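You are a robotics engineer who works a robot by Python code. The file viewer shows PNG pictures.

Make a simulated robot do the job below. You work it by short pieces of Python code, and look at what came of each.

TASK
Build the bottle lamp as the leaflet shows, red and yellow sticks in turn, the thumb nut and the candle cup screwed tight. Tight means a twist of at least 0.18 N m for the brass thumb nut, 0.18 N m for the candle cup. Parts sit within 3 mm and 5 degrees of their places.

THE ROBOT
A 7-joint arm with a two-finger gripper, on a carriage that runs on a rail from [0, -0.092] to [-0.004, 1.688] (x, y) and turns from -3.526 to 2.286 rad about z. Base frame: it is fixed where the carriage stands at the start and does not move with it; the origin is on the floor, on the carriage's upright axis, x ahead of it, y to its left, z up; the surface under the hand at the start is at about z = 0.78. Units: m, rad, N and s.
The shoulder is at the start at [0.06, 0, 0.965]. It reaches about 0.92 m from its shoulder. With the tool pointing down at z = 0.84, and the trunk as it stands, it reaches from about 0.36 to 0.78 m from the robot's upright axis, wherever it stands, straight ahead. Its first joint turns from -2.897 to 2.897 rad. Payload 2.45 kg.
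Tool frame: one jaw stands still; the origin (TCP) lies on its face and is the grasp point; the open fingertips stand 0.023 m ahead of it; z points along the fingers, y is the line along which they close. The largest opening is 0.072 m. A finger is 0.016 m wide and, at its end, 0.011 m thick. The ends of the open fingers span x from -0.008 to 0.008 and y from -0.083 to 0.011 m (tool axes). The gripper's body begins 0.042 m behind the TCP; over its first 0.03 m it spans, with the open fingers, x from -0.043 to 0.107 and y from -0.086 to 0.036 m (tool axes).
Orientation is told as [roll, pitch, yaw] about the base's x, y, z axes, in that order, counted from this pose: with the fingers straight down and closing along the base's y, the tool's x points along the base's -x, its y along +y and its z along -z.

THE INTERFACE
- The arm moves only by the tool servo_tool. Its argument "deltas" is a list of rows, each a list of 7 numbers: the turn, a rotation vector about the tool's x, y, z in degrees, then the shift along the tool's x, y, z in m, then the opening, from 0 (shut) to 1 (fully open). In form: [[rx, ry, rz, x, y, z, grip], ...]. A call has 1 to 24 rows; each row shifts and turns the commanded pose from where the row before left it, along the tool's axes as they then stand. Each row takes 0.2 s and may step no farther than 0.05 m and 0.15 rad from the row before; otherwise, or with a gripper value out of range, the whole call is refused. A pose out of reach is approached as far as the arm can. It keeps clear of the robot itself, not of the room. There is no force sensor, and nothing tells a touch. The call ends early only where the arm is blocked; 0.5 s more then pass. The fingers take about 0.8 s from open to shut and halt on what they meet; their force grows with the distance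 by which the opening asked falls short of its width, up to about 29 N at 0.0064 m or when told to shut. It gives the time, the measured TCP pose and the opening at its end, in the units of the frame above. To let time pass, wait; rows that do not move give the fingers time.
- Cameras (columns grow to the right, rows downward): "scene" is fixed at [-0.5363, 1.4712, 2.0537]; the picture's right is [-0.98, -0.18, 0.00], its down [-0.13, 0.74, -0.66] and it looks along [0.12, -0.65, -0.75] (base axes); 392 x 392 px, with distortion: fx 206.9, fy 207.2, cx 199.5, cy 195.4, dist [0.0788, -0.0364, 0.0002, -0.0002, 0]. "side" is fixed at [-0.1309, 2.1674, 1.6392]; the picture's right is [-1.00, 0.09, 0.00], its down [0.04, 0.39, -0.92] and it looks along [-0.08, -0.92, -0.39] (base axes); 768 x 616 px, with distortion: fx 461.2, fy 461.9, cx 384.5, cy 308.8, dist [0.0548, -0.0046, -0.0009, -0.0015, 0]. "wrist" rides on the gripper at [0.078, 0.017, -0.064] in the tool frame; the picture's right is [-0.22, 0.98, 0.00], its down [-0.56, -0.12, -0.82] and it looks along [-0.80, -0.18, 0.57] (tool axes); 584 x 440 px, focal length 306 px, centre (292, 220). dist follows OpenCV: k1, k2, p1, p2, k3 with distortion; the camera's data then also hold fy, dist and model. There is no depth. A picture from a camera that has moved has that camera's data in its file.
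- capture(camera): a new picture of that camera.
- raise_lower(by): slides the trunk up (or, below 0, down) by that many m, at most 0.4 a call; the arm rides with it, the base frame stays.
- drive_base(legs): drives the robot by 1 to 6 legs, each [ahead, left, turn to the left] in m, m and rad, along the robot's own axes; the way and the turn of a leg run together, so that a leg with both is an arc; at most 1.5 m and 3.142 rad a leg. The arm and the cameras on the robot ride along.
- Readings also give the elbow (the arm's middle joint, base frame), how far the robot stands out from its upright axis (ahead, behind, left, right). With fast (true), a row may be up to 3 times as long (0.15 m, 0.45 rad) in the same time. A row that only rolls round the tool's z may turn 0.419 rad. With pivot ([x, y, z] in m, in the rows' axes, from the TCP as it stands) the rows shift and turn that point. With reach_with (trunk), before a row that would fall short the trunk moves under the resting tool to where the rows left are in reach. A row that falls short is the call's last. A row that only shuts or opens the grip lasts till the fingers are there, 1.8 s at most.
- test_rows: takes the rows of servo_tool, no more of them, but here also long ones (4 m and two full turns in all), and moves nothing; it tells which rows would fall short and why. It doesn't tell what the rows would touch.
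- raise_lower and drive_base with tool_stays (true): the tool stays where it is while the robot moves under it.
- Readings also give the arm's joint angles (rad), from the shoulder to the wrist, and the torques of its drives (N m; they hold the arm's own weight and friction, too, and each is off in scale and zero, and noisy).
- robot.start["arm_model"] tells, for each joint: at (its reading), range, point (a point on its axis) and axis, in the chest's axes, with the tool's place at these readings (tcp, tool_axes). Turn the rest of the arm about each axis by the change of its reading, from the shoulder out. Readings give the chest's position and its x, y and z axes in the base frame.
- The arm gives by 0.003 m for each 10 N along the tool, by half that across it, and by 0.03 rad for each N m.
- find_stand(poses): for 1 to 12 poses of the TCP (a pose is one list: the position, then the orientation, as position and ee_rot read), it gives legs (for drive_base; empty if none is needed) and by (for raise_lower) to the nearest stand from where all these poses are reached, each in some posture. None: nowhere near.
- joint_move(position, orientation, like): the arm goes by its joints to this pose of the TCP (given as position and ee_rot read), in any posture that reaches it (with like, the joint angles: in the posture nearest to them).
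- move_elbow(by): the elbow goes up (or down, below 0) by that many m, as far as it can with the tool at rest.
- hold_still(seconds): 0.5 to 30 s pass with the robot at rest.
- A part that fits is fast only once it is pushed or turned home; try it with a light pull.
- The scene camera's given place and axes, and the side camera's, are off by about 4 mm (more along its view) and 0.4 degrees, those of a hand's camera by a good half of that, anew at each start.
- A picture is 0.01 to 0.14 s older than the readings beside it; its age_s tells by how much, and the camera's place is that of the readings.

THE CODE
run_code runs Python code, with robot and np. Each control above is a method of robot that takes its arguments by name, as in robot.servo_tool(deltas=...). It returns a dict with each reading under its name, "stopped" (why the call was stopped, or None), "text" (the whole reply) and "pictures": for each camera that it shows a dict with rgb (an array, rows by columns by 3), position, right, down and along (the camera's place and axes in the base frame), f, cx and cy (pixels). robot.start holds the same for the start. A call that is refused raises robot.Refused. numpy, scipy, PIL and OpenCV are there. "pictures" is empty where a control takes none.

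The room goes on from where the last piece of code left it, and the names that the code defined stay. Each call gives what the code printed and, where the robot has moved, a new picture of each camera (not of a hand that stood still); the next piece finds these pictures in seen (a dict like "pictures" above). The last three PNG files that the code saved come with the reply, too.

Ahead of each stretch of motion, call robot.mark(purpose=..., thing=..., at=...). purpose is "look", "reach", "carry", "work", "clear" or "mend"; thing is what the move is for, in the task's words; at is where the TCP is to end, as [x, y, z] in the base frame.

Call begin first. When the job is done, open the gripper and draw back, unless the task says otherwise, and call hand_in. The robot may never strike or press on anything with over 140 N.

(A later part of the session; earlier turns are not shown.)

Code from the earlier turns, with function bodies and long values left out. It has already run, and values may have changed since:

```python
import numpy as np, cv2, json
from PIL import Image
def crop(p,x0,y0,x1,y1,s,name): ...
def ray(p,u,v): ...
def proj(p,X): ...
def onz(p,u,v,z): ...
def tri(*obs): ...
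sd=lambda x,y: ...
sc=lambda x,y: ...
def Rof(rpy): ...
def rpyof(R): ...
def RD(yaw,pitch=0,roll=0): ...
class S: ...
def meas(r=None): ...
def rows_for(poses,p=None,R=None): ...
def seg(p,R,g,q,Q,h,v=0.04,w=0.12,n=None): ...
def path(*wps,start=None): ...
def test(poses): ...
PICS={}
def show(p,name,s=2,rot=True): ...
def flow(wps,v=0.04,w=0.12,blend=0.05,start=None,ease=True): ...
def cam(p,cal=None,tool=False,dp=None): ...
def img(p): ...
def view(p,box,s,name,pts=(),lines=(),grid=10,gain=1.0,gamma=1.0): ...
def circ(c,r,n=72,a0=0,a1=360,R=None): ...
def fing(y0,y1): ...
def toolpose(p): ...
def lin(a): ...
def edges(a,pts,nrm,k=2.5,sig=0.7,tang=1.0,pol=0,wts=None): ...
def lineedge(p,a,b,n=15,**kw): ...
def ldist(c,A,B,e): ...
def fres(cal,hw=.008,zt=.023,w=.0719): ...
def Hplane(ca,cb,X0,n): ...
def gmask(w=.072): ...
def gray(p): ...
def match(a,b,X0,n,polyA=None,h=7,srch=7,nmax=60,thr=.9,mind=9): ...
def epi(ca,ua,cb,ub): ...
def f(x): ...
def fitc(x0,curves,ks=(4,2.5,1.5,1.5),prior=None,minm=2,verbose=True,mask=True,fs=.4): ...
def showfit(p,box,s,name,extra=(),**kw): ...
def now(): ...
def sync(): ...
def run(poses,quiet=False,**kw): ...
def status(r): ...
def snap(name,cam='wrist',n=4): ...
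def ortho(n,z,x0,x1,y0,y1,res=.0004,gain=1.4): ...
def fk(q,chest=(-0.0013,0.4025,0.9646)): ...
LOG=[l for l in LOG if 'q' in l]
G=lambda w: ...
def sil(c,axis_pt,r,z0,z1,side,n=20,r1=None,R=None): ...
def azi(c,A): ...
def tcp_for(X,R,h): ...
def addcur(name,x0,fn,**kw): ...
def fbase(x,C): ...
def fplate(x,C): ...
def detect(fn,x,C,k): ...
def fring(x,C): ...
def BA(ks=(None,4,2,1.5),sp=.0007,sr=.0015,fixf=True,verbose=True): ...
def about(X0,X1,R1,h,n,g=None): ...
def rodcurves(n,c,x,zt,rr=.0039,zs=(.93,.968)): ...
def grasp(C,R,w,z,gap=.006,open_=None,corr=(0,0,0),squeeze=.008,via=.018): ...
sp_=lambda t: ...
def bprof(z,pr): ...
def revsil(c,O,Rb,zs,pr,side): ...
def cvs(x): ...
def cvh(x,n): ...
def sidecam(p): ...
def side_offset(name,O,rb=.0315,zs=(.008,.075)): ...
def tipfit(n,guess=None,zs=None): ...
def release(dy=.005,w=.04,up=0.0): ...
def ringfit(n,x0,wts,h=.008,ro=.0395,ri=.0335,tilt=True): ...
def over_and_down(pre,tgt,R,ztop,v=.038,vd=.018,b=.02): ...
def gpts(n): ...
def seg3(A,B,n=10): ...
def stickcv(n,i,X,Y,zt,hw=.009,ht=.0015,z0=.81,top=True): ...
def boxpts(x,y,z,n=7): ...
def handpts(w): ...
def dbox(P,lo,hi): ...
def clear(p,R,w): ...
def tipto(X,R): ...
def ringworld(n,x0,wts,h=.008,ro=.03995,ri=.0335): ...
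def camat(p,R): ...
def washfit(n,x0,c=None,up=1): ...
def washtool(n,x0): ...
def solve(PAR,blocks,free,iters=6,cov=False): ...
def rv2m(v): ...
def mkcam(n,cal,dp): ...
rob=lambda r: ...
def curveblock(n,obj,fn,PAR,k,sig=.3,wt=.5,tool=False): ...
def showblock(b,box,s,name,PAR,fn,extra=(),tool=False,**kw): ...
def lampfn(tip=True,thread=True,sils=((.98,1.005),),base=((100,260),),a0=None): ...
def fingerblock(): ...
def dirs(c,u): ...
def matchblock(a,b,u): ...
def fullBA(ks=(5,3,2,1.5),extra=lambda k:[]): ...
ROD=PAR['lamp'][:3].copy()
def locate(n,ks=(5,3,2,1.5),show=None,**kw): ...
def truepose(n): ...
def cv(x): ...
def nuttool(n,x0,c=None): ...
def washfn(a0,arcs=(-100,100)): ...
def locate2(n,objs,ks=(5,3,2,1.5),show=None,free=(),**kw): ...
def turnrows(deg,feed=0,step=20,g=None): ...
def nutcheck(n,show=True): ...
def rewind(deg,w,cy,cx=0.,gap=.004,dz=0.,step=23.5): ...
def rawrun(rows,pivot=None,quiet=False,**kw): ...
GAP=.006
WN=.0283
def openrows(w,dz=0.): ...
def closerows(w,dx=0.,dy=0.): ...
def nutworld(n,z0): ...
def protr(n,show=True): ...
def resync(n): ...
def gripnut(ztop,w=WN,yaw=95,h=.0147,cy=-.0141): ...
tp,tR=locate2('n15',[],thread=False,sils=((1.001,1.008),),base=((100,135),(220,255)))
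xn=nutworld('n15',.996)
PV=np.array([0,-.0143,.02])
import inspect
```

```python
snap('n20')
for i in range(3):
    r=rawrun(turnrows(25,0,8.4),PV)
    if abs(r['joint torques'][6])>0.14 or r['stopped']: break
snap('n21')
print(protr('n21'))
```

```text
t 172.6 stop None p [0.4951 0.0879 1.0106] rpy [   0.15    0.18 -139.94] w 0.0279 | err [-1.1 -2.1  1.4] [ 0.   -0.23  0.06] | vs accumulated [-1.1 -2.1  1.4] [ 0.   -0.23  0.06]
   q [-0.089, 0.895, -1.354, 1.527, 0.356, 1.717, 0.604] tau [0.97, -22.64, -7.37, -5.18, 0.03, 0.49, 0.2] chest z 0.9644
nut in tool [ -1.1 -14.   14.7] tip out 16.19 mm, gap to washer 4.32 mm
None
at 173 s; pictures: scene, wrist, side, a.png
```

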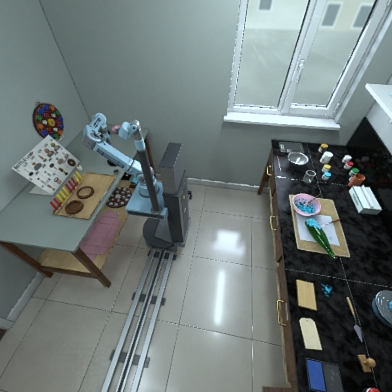

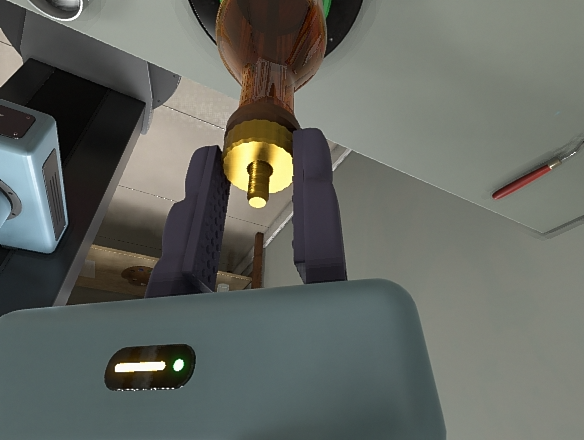

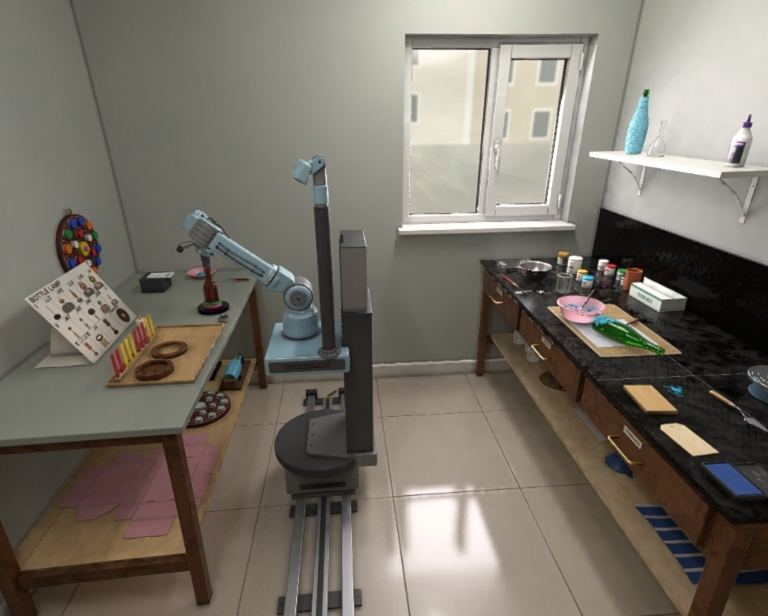

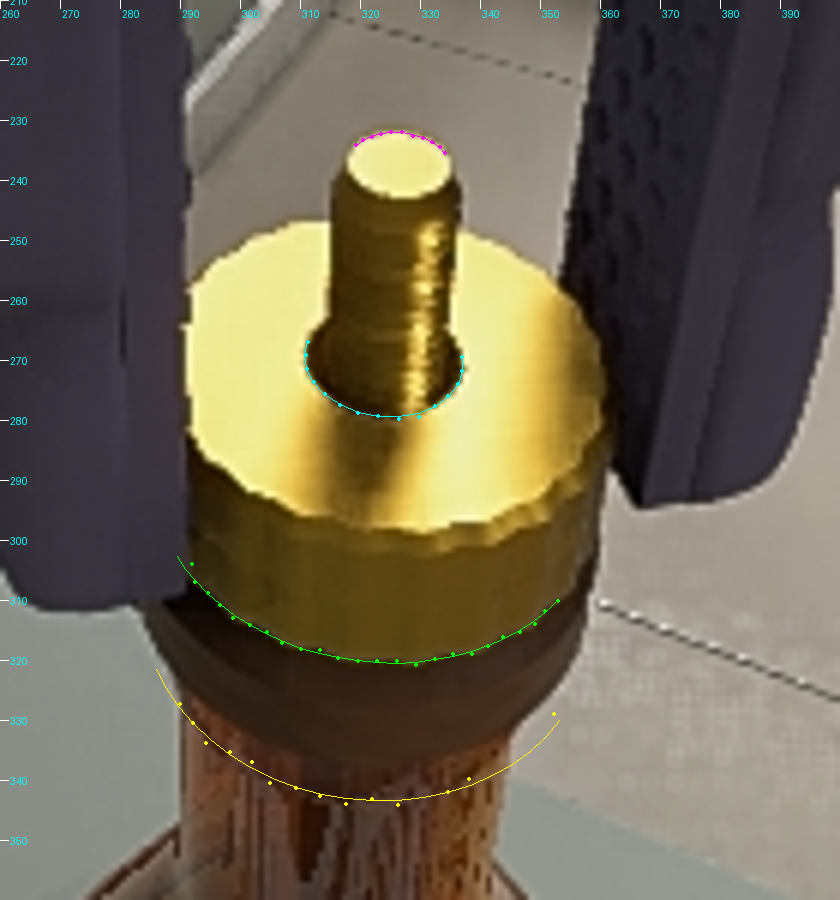

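```python
r=rawrun(turnrows(12,0,8.4),PV)
snap('n22')
for l in LOG[-14:]:
    print(l['t'],np.degrees(rpyof(l['R'])).round(1),((l['p']-l['cp'])*1000).round(1),l['tau'])
print(robot.start['arm_model'])
```

```text
t 173.9 stop None p [0.4918 0.0874 1.0097] rpy [   0.24    0.13 -151.98] w 0.0287 | err [-1.9 -0.9  0.5] [-0.15 -0.23  0.02] | vs accumulated [-1.9 -0.9  0.5] [-0.15 -0.23  0.02]
   q [-0.098, 0.93, -1.41, 1.534, 0.38, 1.761, 0.759] tau [0.94, -23.68, -9.16, -5.2, -0.35, 0.11, 0.05] chest z 0.9643
104.6 [-0.   0.1 99.8] [0.7 1.3 1.8] [2.17, -22.35, -7.97, -1.89, 0.05, -0.03, 0.08]
111.0 [ 0.3  0.3 94.9] [1.3 0.5 2.4] [0.28, -20.0, -0.69, -7.39, 0.0, -0.1, 0.02]
113.0 [ 0.2  0.2 95.2] [2.4 2.2 2.6] [2.31, -20.44, -1.78, -7.21, -0.39, -0.18, -0.02]
118.1 [ -0.    0.1 -84.8] [0.8 0.8 3.5] [1.71, -20.64, -6.46, -5.17, -0.85, -0.04, 0.02]
122.8 [  0.   -0.2 100.3] [1.2 1.3 2.6] [3.1, -23.06, -8.84, -1.04, -0.37, -0.25, -0.08]
129.4 [ 0.3 -0.1 95. ] [-0.1 -0.3  4.5] [1.16, -19.12, -0.29, -7.46, 0.1, 0.06, 0.01]
140.1 [ 0.5  0.4 99.5] [0.1 0.2 5.4] [-0.47, -22.32, -8.18, -2.55, 0.53, 0.61, 0.03]
146.0 [ 0.4  0.3 94.6] [0.7 0.8 5.3] [1.61, -19.14, -0.59, -7.78, -0.04, 0.05, -0.06]
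157.0 [-0.4 -0.  99.8] [-0.1  0.4  2.1] [-0.11, -22.58, -9.07, -2.57, 0.13, 0.51, 0.0]
163.5 [-0.2 -0.2 95. ] [-0.1  0.   1.3] [0.77, -20.52, -0.79, -7.01, 0.05, -0.08, -0.05]
170.1 [  0.2   0.1 -90.3] [ 0.1 -1.4  0.3] [2.23, -19.83, -7.32, -5.62, -0.66, -0.32, 0.01]
171.4 [   0.1    0.2 -115.4] [-0.4  1.3  0.3] [2.71, -20.51, -7.39, -5.88, -0.52, -0.33, 0.05]
172.6 [   0.1    0.2 -139.9] [-1.1 -2.1  1.4] [0.97, -22.64, -7.37, -5.18, 0.03, 0.49, 0.2]
173.9 [   0.2    0.1 -152. ] [-1.9 -0.9  0.5] [0.94, -23.68, -9.16, -5.2, -0.35, 0.11, 0.05]
{'at': [-0.16842, 0.21607, -0.39462, 1.95006, -0.22026, 1.16605, -0.5901], 'range': [[-2.86234, 2.86234], [-1.46608, 2.05949], [-2.56563, 2.56563], [0.03491, 2.56563], [-2.86234, 2.86234], [-2.86234, 2.86234], [-3.00197, 3.00197]], 'point': [[0.06, 0.0, -0.1684], [0.06, 0.0, 0.0], [0.0857, 0.0044, 0.1189], [0.1823, 0.0059, 0.3889], [0.287, -0.0194, 0.3642], [0.465, -0.069, 0.244], [0.465, -0.069, 0.174]], 'axis': [[0.0, 0.0, -1.0], [-0.1676, 0.9859, 0.0], [0.2113, 0.0359, 0.9768], [0.2154, 0.973, -0.0824], [0.8074, -0.2249, -0.5454], [0.482, 0.7194, -0.5002], [0.0, -0.0001, -1.0]], 'slides': [False, False, False, False, False, False, False], 'tcp': [0.465, -0.069, 0.0624], 'tool_axes': [[-1.0, 0.0001, 0.0], [0.0001, 1.0, -0.0001], [0.0, -0.0001, -1.0]]}
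at 174 s; pictures: scene, wrist, side
```

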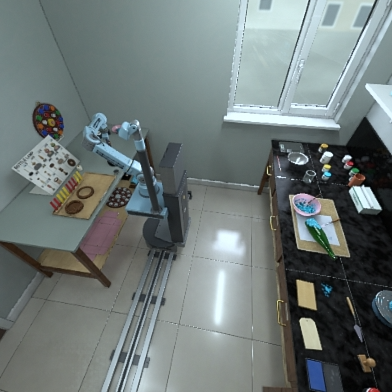

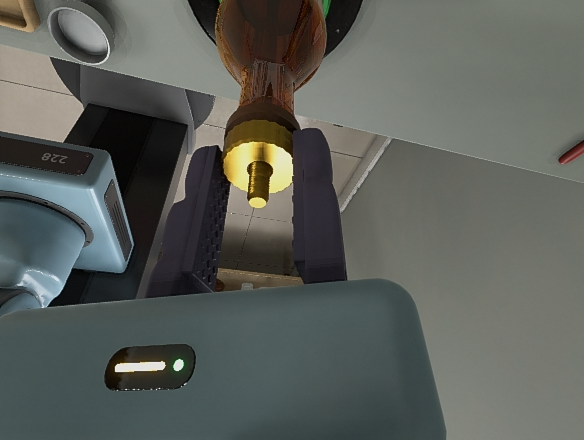

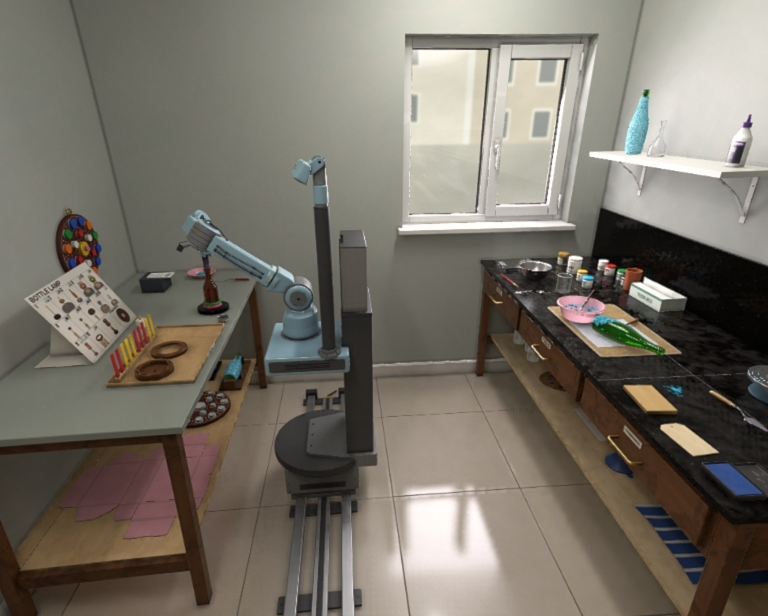

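```python
ims=[view(n,(280,225,375,345),5,None) for n in ['n20','n21','n22']]
W=sum(i.width for i in ims); o=Image.new('RGB',(W,ims[0].height)); x=0
for i in ims: o.paste(i,(x,0)); x+=i.width
o.save('b.png')
ims=[view(n,(200,330,450,440),4,None,gain=1.5) for n in ['n20','n21','n22']]
o=Image.new('RGB',(ims[0].width,ims[0].height*3))
for k,i in enumerate(ims): o.paste(i,(0,k*i.height))
o.save('c.png')
print([PICS[n]['w'] for n in ['n20','n21','n22']])
```

```text
[0.0279, 0.0279, 0.0287]
at 174 s; pictures: b.png, c.png
```

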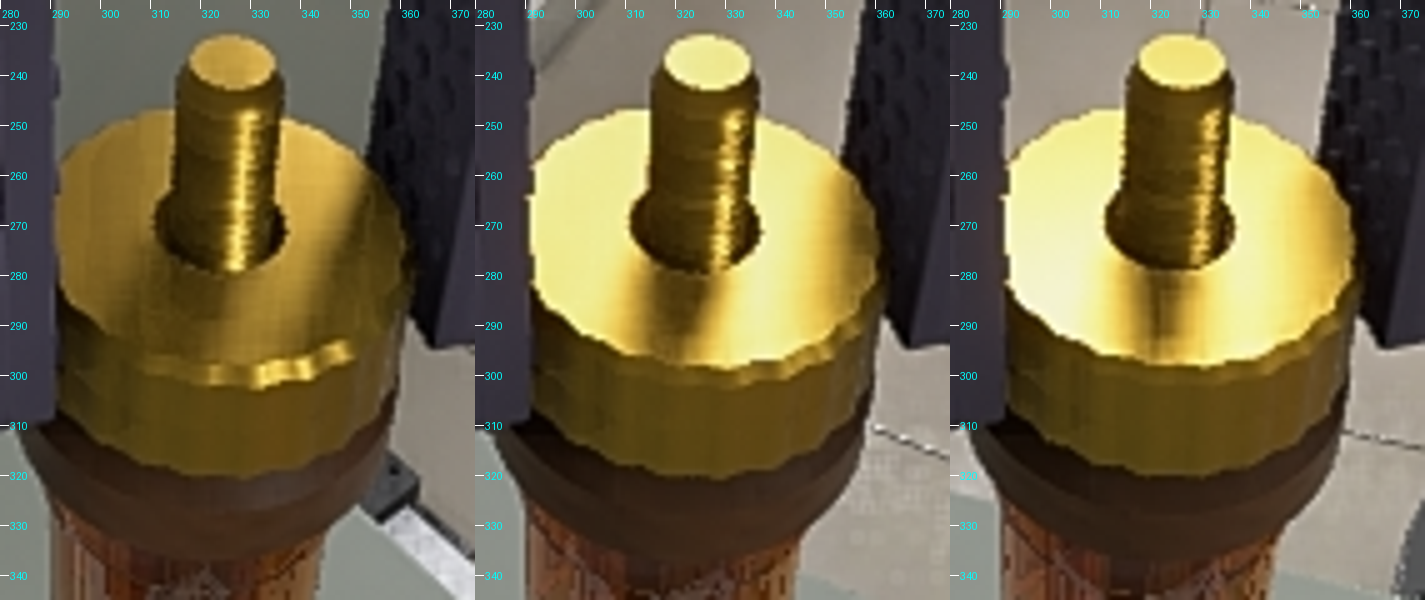

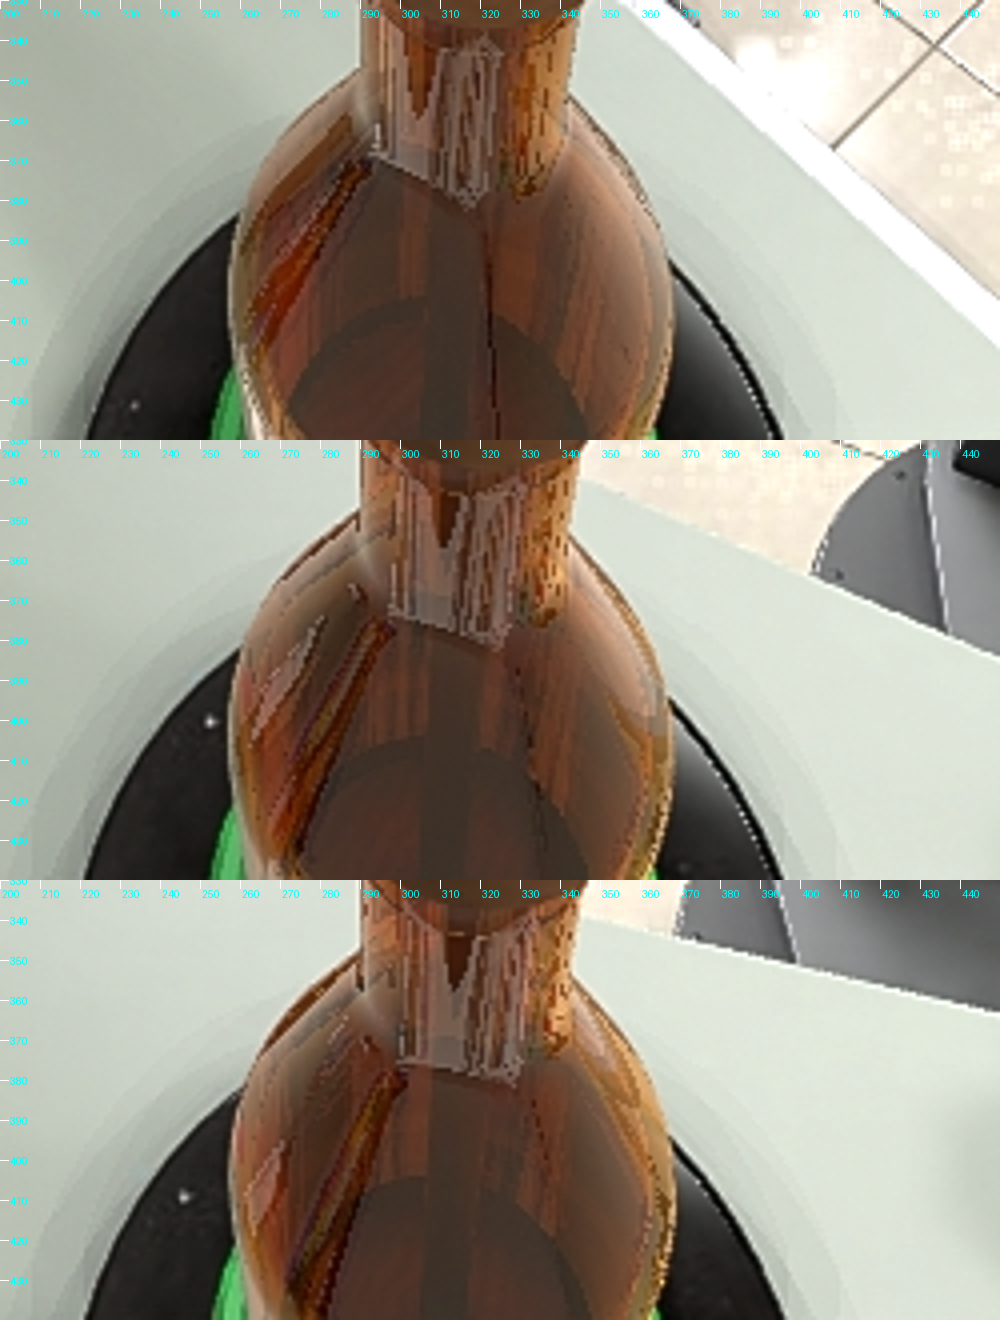

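```python
r=robot.capture(camera='wrist'); print(r.keys()); print(r['text'])
print(S.last['text'])
```

```text
dict_keys(['stopped', 'text', 'taken', 'pictures'])
taken
time: 173.9
position: [0.4937, 0.0871, 1.0081]
ee_rot: [0.004, 0.003, -2.651]
gripper_width: 0.0287
joint angles: [-0.098, 0.93, -1.41, 1.534, 0.38, 1.761, 0.759]
joint torques: [0.94, -23.68, -9.16, -5.2, -0.35, 0.11, 0.05]
elbow: [0.3904, 0.3961, 1.2025]
joints allow a turn about the tool's z of: [3.142, -4.712]
trunk travel left (down, up): [-0.448, 0.142]
robot x, y, heading: [-0.0043, 0.4035, 0.003]
stands out: [0.599, 0.228, 1.495, 0.705]
chest position: [0.0009, 0.4032, 0.9643]
chest axes: [[1.0, 0.0001, -0.0004], [-0.0001, 1.0, 0.0001], [0.0004, -0.0001, 1.0]]
at 174 s; pictures: none, as the robot has not moved
```

```python
def tq(n=3):
    v=[S.last['joint torques'][6]]
    for i in range(n): v.append(robot.hold_still(seconds=0.5)['joint torques'][6])
    return v
for i in range(4):
    r=rawrun(turnrows(25,0,8.4),PV)
    if r['stopped']: break
    if abs(r['joint torques'][6])>0.13:
        v=tq(); print(v)
        if abs(np.mean(v[1:]))>.1: break
snap('n23')
print(protr('n23'))
```

```text
t 175.0 stop None p [0.4859 0.0874 1.0099] rpy [   0.15    0.07 -176.43] w 0.0287 | err [-1.9  0.7  0.6] [-0.14 -0.08  0.57] | vs accumulated [-1.9  0.7  0.6] [-0.14 -0.08  0.57]
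   q [-0.106, 1.018, -1.534, 1.545, 0.414, 1.885, 1.052] tau [1.08, -22.7, -8.99, -3.64, -0.23, 0.35, 0.36] chest z 0.9645
[0.36, 0.2, 0.25, 0.32]
nut in tool [ -0.8 -13.9  14.7] tip out 16.10 mm, gap to washer 4.49 mm
None
at 177 s; pictures: scene, wrist, side, a.png
```

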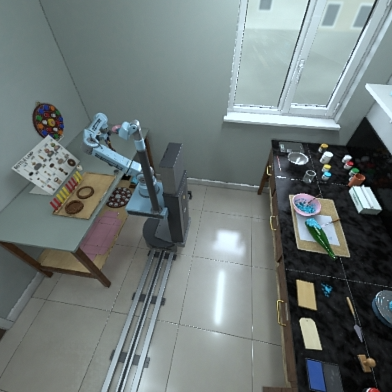

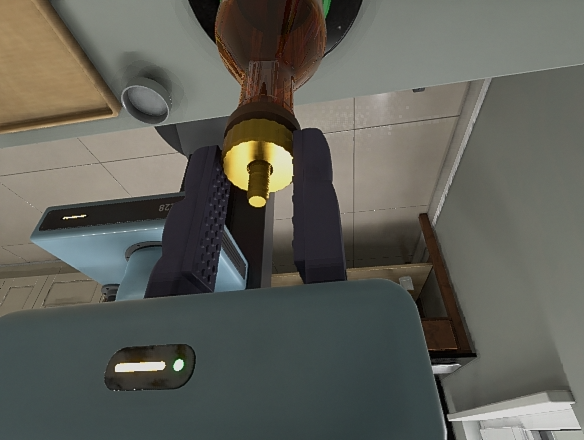

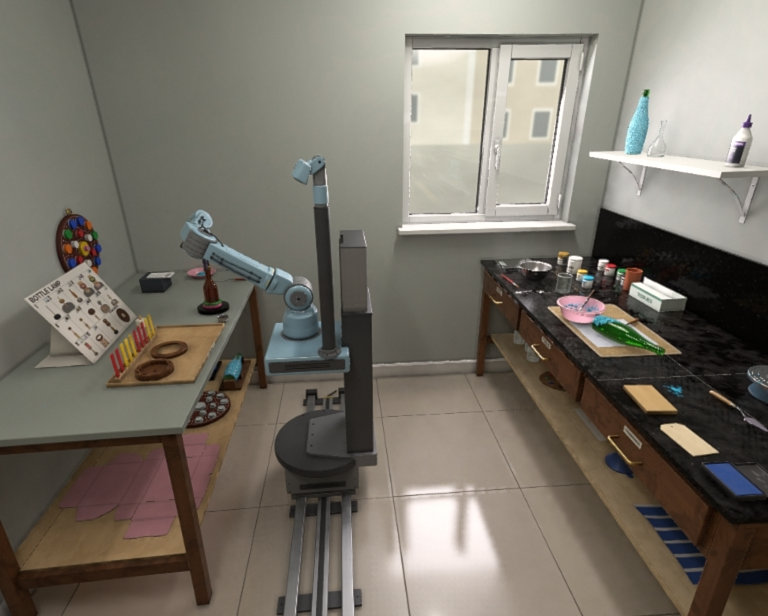

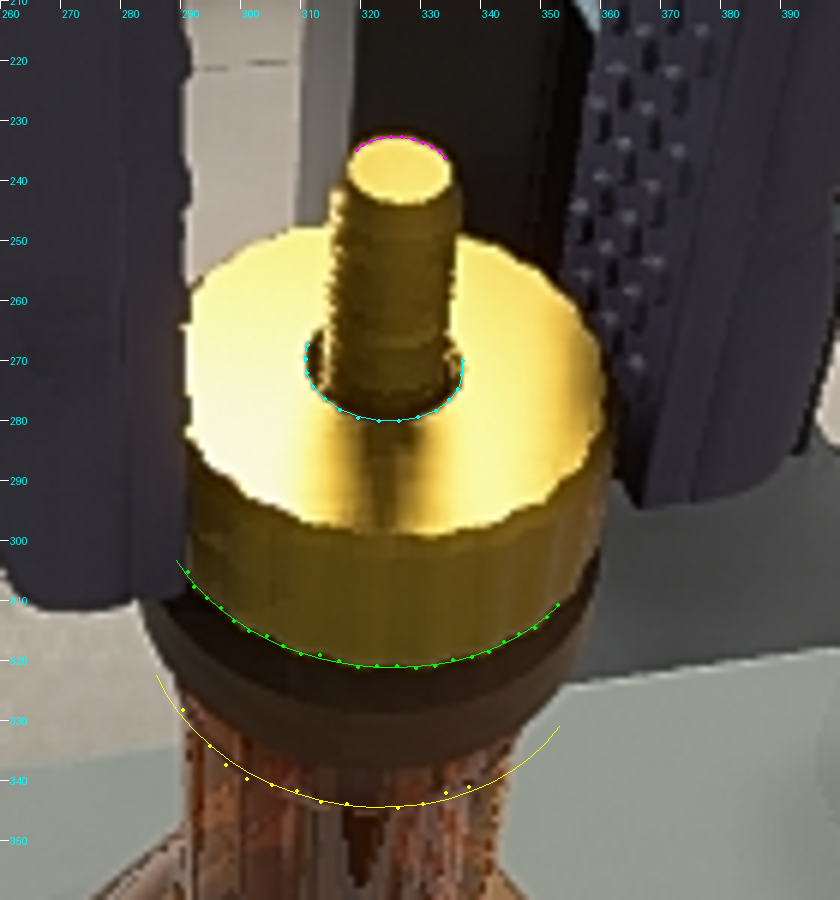

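```python
r=rawrun(turnrows(5,0,8.4),PV); v=tq(); print(v,np.mean(v))
snap('n24')
ims=[view(n,(280,225,375,345),5,None) for n in ['n22','n23','n24']]
W=sum(i.width for i in ims); o=Image.new('RGB',(W,ims[0].height)); x=0
for i in ims: o.paste(i,(x,0)); x+=i.width
o.save('b.png')
ims=[view(n,(200,330,450,440),4,None,gain=1.5) for n in ['n22','n23','n24']]
o=Image.new('RGB',(ims[0].width,ims[0].height*3))
for k,i in enumerate(ims): o.paste(i,(0,k*i.height))
o.save('c.png')
```

```text
t 177.1 stop None p [0.484  0.086  1.0098] rpy [  0.17   0.07 178.53] w 0.0287 | err [-2.5 -0.6  0.6] [-0.18 -0.07  0.53] | vs accumulated [-2.5 -0.6  0.6] [-0.18 -0.07  0.53]
   q [-0.11, 1.033, -1.557, 1.553, 0.421, 1.904, 1.115] tau [1.69, -21.89, -8.6, -4.44, 0.02, 0.49, 0.47] chest z 0.9645
[0.47, 0.37, 0.39, 0.2] 0.3575
at 179 s; pictures: scene, wrist, side, b.png, c.png
```

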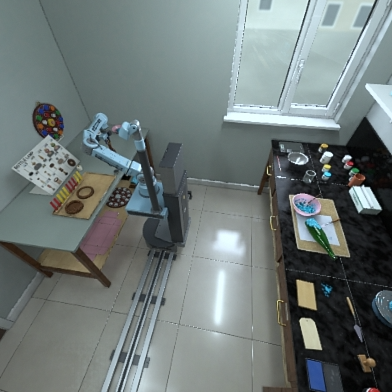

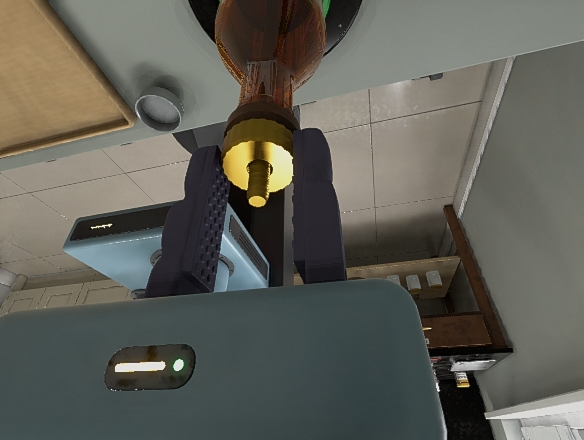

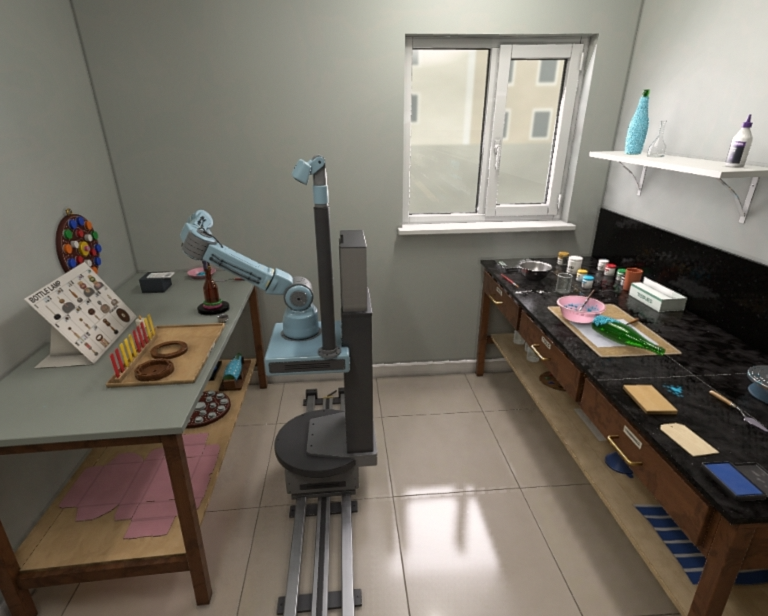

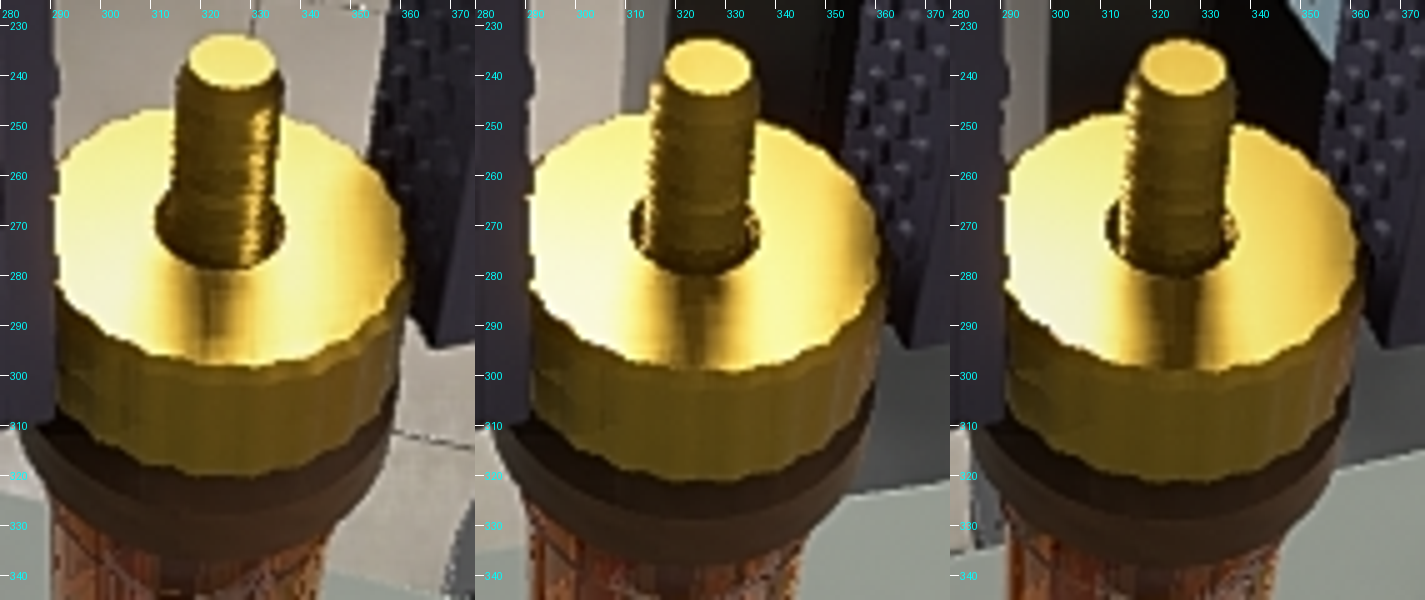

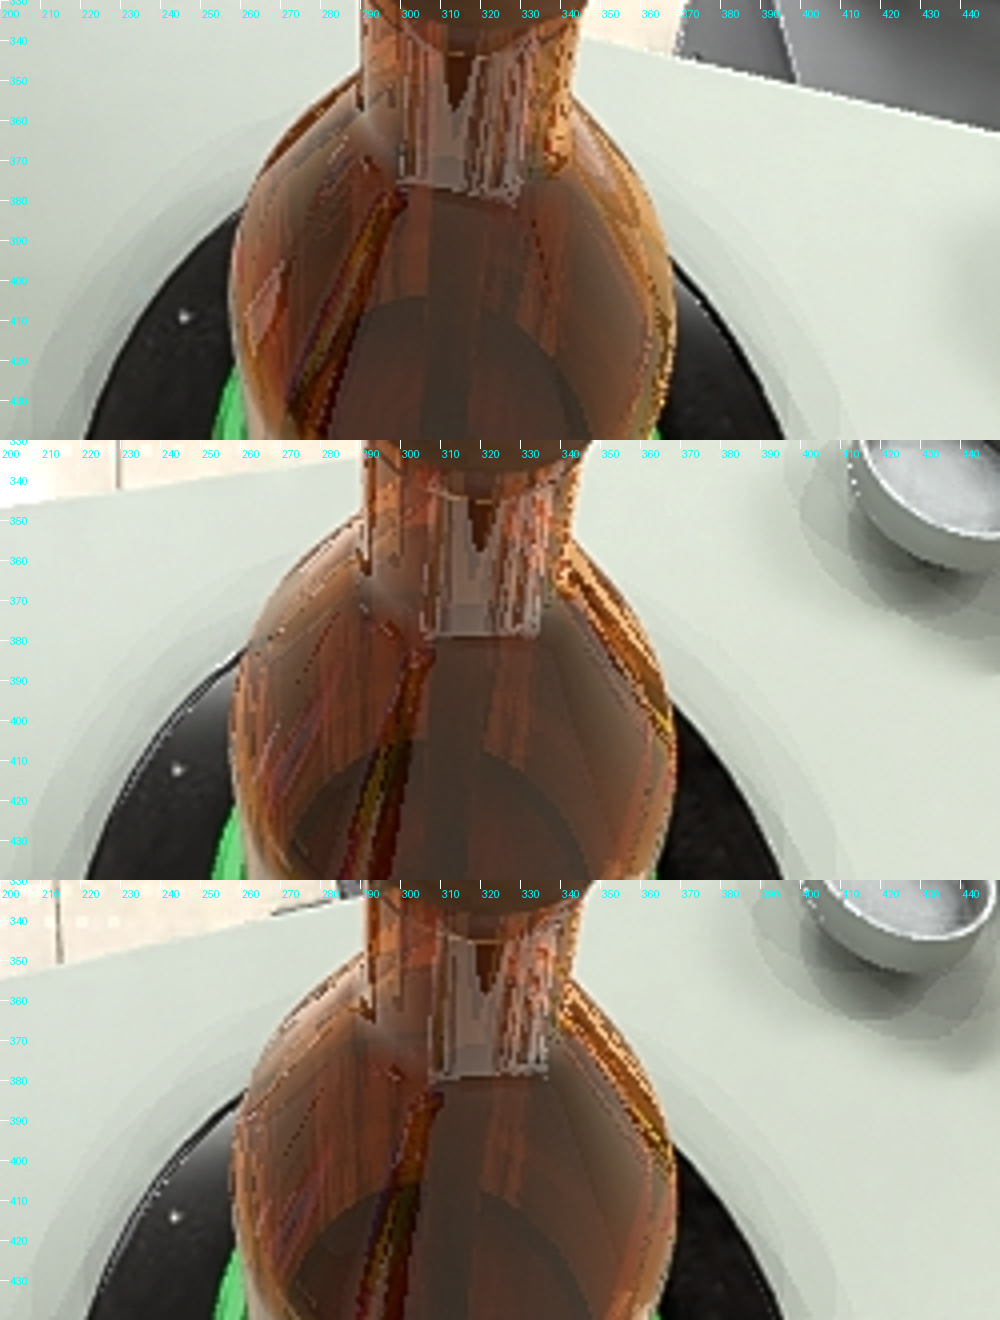

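```python
print([k for k in PICS])
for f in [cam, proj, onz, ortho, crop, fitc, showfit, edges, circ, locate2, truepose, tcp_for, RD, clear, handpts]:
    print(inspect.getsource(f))
for n in PICS:
    try:
        c=cam(n); u=proj(c,np.array([[0.548,0.667,0.80]]))[0]
        d=np.linalg.norm(np.array(c['position'])-[0.548,0.667,0.80]); 
        if 0<u[0]<img(n).shape[1] and 0<u[1]<img(n).shape[0] and np.dot(np.array([0.548,0.667,0.80])-c['position'],c['along'])>0: print(n,u.round(0),round(d,3),np.round(c['position'],3))
    except Exception as e: print(n,e)
```

```text
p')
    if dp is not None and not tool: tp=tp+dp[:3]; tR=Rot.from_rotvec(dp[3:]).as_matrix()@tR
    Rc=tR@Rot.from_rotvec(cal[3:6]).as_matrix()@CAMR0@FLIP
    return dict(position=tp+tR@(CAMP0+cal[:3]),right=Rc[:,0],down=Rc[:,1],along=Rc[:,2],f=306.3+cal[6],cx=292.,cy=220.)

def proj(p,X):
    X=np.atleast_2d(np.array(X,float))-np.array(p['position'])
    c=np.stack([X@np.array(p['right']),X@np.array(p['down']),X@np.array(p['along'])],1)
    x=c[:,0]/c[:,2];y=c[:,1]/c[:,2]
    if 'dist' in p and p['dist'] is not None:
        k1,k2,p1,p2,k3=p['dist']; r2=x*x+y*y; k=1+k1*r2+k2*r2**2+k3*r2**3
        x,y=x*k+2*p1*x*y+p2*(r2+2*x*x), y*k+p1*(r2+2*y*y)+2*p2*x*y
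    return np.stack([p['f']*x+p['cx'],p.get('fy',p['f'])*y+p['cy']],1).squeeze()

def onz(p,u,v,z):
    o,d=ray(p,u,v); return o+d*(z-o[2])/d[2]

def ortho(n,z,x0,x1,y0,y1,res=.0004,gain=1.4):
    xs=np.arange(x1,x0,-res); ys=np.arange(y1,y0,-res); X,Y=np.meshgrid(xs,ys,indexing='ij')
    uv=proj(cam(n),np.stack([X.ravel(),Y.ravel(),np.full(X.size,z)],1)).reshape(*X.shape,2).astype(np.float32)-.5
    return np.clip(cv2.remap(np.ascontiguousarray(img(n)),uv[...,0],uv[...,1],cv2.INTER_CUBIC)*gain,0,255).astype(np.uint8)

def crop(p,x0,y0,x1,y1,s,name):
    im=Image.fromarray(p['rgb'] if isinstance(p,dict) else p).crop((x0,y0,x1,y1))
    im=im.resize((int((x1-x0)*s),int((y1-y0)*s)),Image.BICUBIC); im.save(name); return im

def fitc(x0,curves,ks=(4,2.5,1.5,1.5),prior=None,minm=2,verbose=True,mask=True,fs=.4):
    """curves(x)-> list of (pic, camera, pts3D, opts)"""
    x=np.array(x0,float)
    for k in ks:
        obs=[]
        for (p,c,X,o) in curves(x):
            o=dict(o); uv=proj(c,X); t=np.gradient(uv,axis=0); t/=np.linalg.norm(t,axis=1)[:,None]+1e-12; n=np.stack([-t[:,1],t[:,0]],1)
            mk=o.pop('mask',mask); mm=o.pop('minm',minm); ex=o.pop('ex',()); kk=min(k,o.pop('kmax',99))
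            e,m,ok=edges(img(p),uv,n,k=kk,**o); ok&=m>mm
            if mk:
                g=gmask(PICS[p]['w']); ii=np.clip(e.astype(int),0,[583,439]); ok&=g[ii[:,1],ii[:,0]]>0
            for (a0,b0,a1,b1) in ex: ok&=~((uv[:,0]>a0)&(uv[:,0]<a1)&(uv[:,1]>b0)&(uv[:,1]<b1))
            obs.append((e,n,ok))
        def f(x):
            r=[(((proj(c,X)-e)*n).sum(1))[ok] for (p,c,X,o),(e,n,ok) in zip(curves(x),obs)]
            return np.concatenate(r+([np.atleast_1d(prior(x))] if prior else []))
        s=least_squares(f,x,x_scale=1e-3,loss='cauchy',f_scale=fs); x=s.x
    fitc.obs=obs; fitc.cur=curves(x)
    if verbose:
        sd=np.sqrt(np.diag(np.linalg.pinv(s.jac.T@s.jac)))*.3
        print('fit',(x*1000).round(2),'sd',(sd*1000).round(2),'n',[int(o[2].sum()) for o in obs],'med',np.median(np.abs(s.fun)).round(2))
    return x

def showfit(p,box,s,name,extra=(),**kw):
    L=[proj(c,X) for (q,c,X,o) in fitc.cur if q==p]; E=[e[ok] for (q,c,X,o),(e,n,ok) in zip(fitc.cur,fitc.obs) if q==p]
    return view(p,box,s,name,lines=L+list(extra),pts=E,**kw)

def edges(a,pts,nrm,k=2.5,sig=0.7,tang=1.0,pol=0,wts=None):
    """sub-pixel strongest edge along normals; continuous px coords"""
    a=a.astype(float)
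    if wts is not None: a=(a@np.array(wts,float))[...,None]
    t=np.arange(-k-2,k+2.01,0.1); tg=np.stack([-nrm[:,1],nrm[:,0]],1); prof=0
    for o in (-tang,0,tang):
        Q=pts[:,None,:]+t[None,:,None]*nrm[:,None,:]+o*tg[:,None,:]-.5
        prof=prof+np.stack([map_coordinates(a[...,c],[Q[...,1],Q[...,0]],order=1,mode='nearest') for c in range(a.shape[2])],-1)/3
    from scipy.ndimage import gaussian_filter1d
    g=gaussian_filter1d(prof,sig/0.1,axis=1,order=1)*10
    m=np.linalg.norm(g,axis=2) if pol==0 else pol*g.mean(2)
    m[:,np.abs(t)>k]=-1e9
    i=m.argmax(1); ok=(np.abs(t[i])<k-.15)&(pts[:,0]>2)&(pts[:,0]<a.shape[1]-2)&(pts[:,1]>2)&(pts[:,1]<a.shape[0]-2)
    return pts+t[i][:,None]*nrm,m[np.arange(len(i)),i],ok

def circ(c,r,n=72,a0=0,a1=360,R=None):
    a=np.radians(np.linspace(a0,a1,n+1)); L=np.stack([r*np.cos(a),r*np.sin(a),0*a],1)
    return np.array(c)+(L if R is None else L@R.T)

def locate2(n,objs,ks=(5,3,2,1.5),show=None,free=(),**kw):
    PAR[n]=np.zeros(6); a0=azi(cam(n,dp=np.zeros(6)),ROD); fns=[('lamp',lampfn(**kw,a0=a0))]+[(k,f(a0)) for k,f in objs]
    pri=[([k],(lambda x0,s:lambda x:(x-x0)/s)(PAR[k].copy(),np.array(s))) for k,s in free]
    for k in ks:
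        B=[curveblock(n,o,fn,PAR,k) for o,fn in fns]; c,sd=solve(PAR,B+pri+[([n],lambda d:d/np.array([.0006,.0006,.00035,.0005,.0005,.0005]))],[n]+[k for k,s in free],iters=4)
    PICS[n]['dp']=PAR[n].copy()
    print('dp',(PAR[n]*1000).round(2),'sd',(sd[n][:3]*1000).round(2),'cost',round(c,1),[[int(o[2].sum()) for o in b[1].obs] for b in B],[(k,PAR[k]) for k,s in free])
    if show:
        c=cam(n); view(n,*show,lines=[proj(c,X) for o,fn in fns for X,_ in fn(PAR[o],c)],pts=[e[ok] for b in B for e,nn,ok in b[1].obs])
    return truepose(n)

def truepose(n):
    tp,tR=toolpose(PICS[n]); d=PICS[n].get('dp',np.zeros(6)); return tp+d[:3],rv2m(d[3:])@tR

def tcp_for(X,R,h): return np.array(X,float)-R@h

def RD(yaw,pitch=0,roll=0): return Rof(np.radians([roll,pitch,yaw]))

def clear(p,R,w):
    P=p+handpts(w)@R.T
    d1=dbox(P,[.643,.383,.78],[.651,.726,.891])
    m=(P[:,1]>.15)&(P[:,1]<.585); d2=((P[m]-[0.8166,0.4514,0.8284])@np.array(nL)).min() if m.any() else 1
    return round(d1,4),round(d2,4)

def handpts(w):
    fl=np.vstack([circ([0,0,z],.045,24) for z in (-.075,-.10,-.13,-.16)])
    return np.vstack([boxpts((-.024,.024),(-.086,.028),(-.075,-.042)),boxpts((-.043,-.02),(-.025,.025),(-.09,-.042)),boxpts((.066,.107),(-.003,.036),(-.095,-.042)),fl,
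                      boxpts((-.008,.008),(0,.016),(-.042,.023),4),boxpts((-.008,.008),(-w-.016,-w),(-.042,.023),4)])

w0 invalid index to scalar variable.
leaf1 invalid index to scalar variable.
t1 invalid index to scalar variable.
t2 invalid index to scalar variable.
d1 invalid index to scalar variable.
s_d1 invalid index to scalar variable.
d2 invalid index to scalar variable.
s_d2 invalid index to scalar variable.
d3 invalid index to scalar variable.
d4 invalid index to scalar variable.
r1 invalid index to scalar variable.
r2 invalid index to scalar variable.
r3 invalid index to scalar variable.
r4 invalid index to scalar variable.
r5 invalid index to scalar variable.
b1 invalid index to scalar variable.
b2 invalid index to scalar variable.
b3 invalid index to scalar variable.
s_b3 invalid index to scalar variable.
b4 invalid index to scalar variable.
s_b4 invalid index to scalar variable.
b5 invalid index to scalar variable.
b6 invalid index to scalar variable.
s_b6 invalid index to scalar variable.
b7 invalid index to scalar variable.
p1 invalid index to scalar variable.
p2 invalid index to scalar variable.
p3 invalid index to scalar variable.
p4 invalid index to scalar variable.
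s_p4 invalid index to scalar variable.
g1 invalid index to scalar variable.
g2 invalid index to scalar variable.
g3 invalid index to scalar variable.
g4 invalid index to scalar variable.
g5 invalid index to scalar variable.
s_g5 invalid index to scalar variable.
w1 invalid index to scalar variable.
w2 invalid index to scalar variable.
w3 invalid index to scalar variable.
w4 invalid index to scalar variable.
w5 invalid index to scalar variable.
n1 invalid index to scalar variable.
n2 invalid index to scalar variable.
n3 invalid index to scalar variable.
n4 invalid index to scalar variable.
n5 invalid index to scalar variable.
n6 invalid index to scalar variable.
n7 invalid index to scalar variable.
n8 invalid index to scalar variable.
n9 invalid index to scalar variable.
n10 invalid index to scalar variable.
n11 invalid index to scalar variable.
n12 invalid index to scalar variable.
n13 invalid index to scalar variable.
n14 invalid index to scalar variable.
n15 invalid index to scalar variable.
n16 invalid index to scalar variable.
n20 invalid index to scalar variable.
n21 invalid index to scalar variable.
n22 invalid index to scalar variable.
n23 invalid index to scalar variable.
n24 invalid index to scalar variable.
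at 179 s; pictures: none, as the robot has not moved
```

```python
def shows(X):
    out=[]
    for n in PICS:
        if n.startswith('s_'): continue
        try:
            c=cam(n); u=proj(c,np.array(X)); d=np.linalg.norm(np.array(c['position'])-X)
            if 0<u[0]<584 and 0<u[1]<440 and np.dot(np.array(X)-c['position'],c['along'])>0:
                g=gmask(PICS[n]['w'])[int(u[1]),int(u[0])]
                if g>0: out.append(n); print(n,u.round(0),round(d,3),np.round(c['position'],3),'dp' in PICS[n])
        except Exception as e: print(n,e)
    return out
print('dish'); shows([0.548,0.667,0.80])
print('cup'); shows([0.412,0.25,0.79])
print('candle'); shows([0.743,0.26,0.80])
```

```text
dish
t1 [179. 382.] 0.308 [0.446 0.588 1.079] True
t2 [348. 235.] 0.258 [0.363 0.753 0.957] True
d2 [321. 168.] 0.213 [0.365 0.727 0.892] True
w1 [319. 203.] 0.231 [0.632 0.844 0.922] True
n1 [324. 170.] 0.295 [0.365 0.475 0.929] False
n6 [313. 163.] 0.721 [0.471 0.017 1.101] True
n8 [294. 155.] 0.712 [0.465 0.019 1.083] True
n11 [296. 156.] 0.715 [0.457 0.017 1.083] True
n13 [294. 154.] 0.712 [0.458 0.019 1.083] True
n15 [295. 156.] 0.713 [0.458 0.017 1.081] True
cup
n3 [226. 333.] 0.397 [0.464 0.021 1.11 ] True
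n4 [225. 328.] 0.395 [0.464 0.018 1.105] True
n6 [235. 321.] 0.393 [0.471 0.017 1.101] True
n7 [229. 324.] 0.393 [0.459 0.017 1.102] True
n8 [223. 316.] 0.377 [0.465 0.019 1.083] True
n10 [234. 311.] 0.377 [0.472 0.017 1.081] False
n11 [230. 315.] 0.377 [0.457 0.017 1.083] True
n12 [235. 310.] 0.379 [0.47  0.017 1.083] False
n13 [227. 315.] 0.376 [0.458 0.019 1.083] True
n14 [232. 311.] 0.378 [0.47  0.017 1.082] False
n15 [226. 315.] 0.375 [0.458 0.017 1.081] True
n22 [502. 419.] 0.358 [0.57  0.111 1.079] False
n23 [438. 348.] 0.372 [0.568 0.075 1.079] False
n24 [425. 340.] 0.374 [0.563 0.069 1.08 ] False
candle
w0 [  2. 281.] 0.56 [ 0.385 -0.052  1.097] True
r3 [ 40. 369.] 0.443 [0.44  0.179 1.113] True
r4 [ 30. 359.] 0.428 [0.441 0.179 1.092] True
r5 [ 13. 334.] 0.398 [0.443 0.183 1.05 ] True
b1 [424. 340.] 0.355 [0.661 0.468 1.076] False
b2 [430. 311.] 0.31 [0.66  0.459 1.023] False
b4 [230. 311.] 0.593 [0.402 0.1   1.258] False
b5 [229. 305.] 0.584 [0.401 0.099 1.245] False
b6 [215. 222.] 0.461 [0.399 0.1   1.062] True
b7 [213. 219.] 0.454 [0.402 0.099 1.054] True
p1 [452. 155.] 0.354 [0.435 0.381 0.925] False
p3 [159. 243.] 0.436 [0.407 0.155 1.056] True
p4 [161. 238.] 0.429 [0.407 0.16  1.048] False
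g3 [123. 324.] 0.404 [0.543 0.303 1.148] True
w1 [106.  97.] 0.607 [0.632 0.844 0.922] True
w2 [91. 66.] 0.6 [0.625 0.844 0.876] False
w3 [  3. 402.] 0.445 [0.441 0.172 1.115] True
n3 [481. 293.] 0.481 [0.464 0.021 1.11 ] True
n4 [481. 288.] 0.479 [0.464 0.018 1.105] True
n6 [502. 299.] 0.473 [0.471 0.017 1.101] True
n7 [485. 284.] 0.481 [0.459 0.017 1.102] True
n8 [488. 277.] 0.465 [0.465 0.019 1.083] True
n10 [512. 291.] 0.46 [0.472 0.017 1.081] False
n11 [493. 275.] 0.47 [0.457 0.017 1.083] True
n12 [509. 285.] 0.462 [0.47  0.017 1.083] False
n13 [491. 274.] 0.468 [0.458 0.019 1.083] True
n14 [507. 291.] 0.461 [0.47  0.017 1.082] False
n15 [491. 277.] 0.468 [0.458 0.017 1.081] True
at 179 s; pictures: none, as the robot has not moved
```

```python
view('t1',(90,310,270,440),6,'a.png',gain=1.7)
view('d2',(220,105,430,235),6,'b.png',gain=1.7)
view('w1',(220,140,420,265),6,'c.png',gain=1.7)
```

```text
at 179 s; pictures: a.png, b.png, c.png
```

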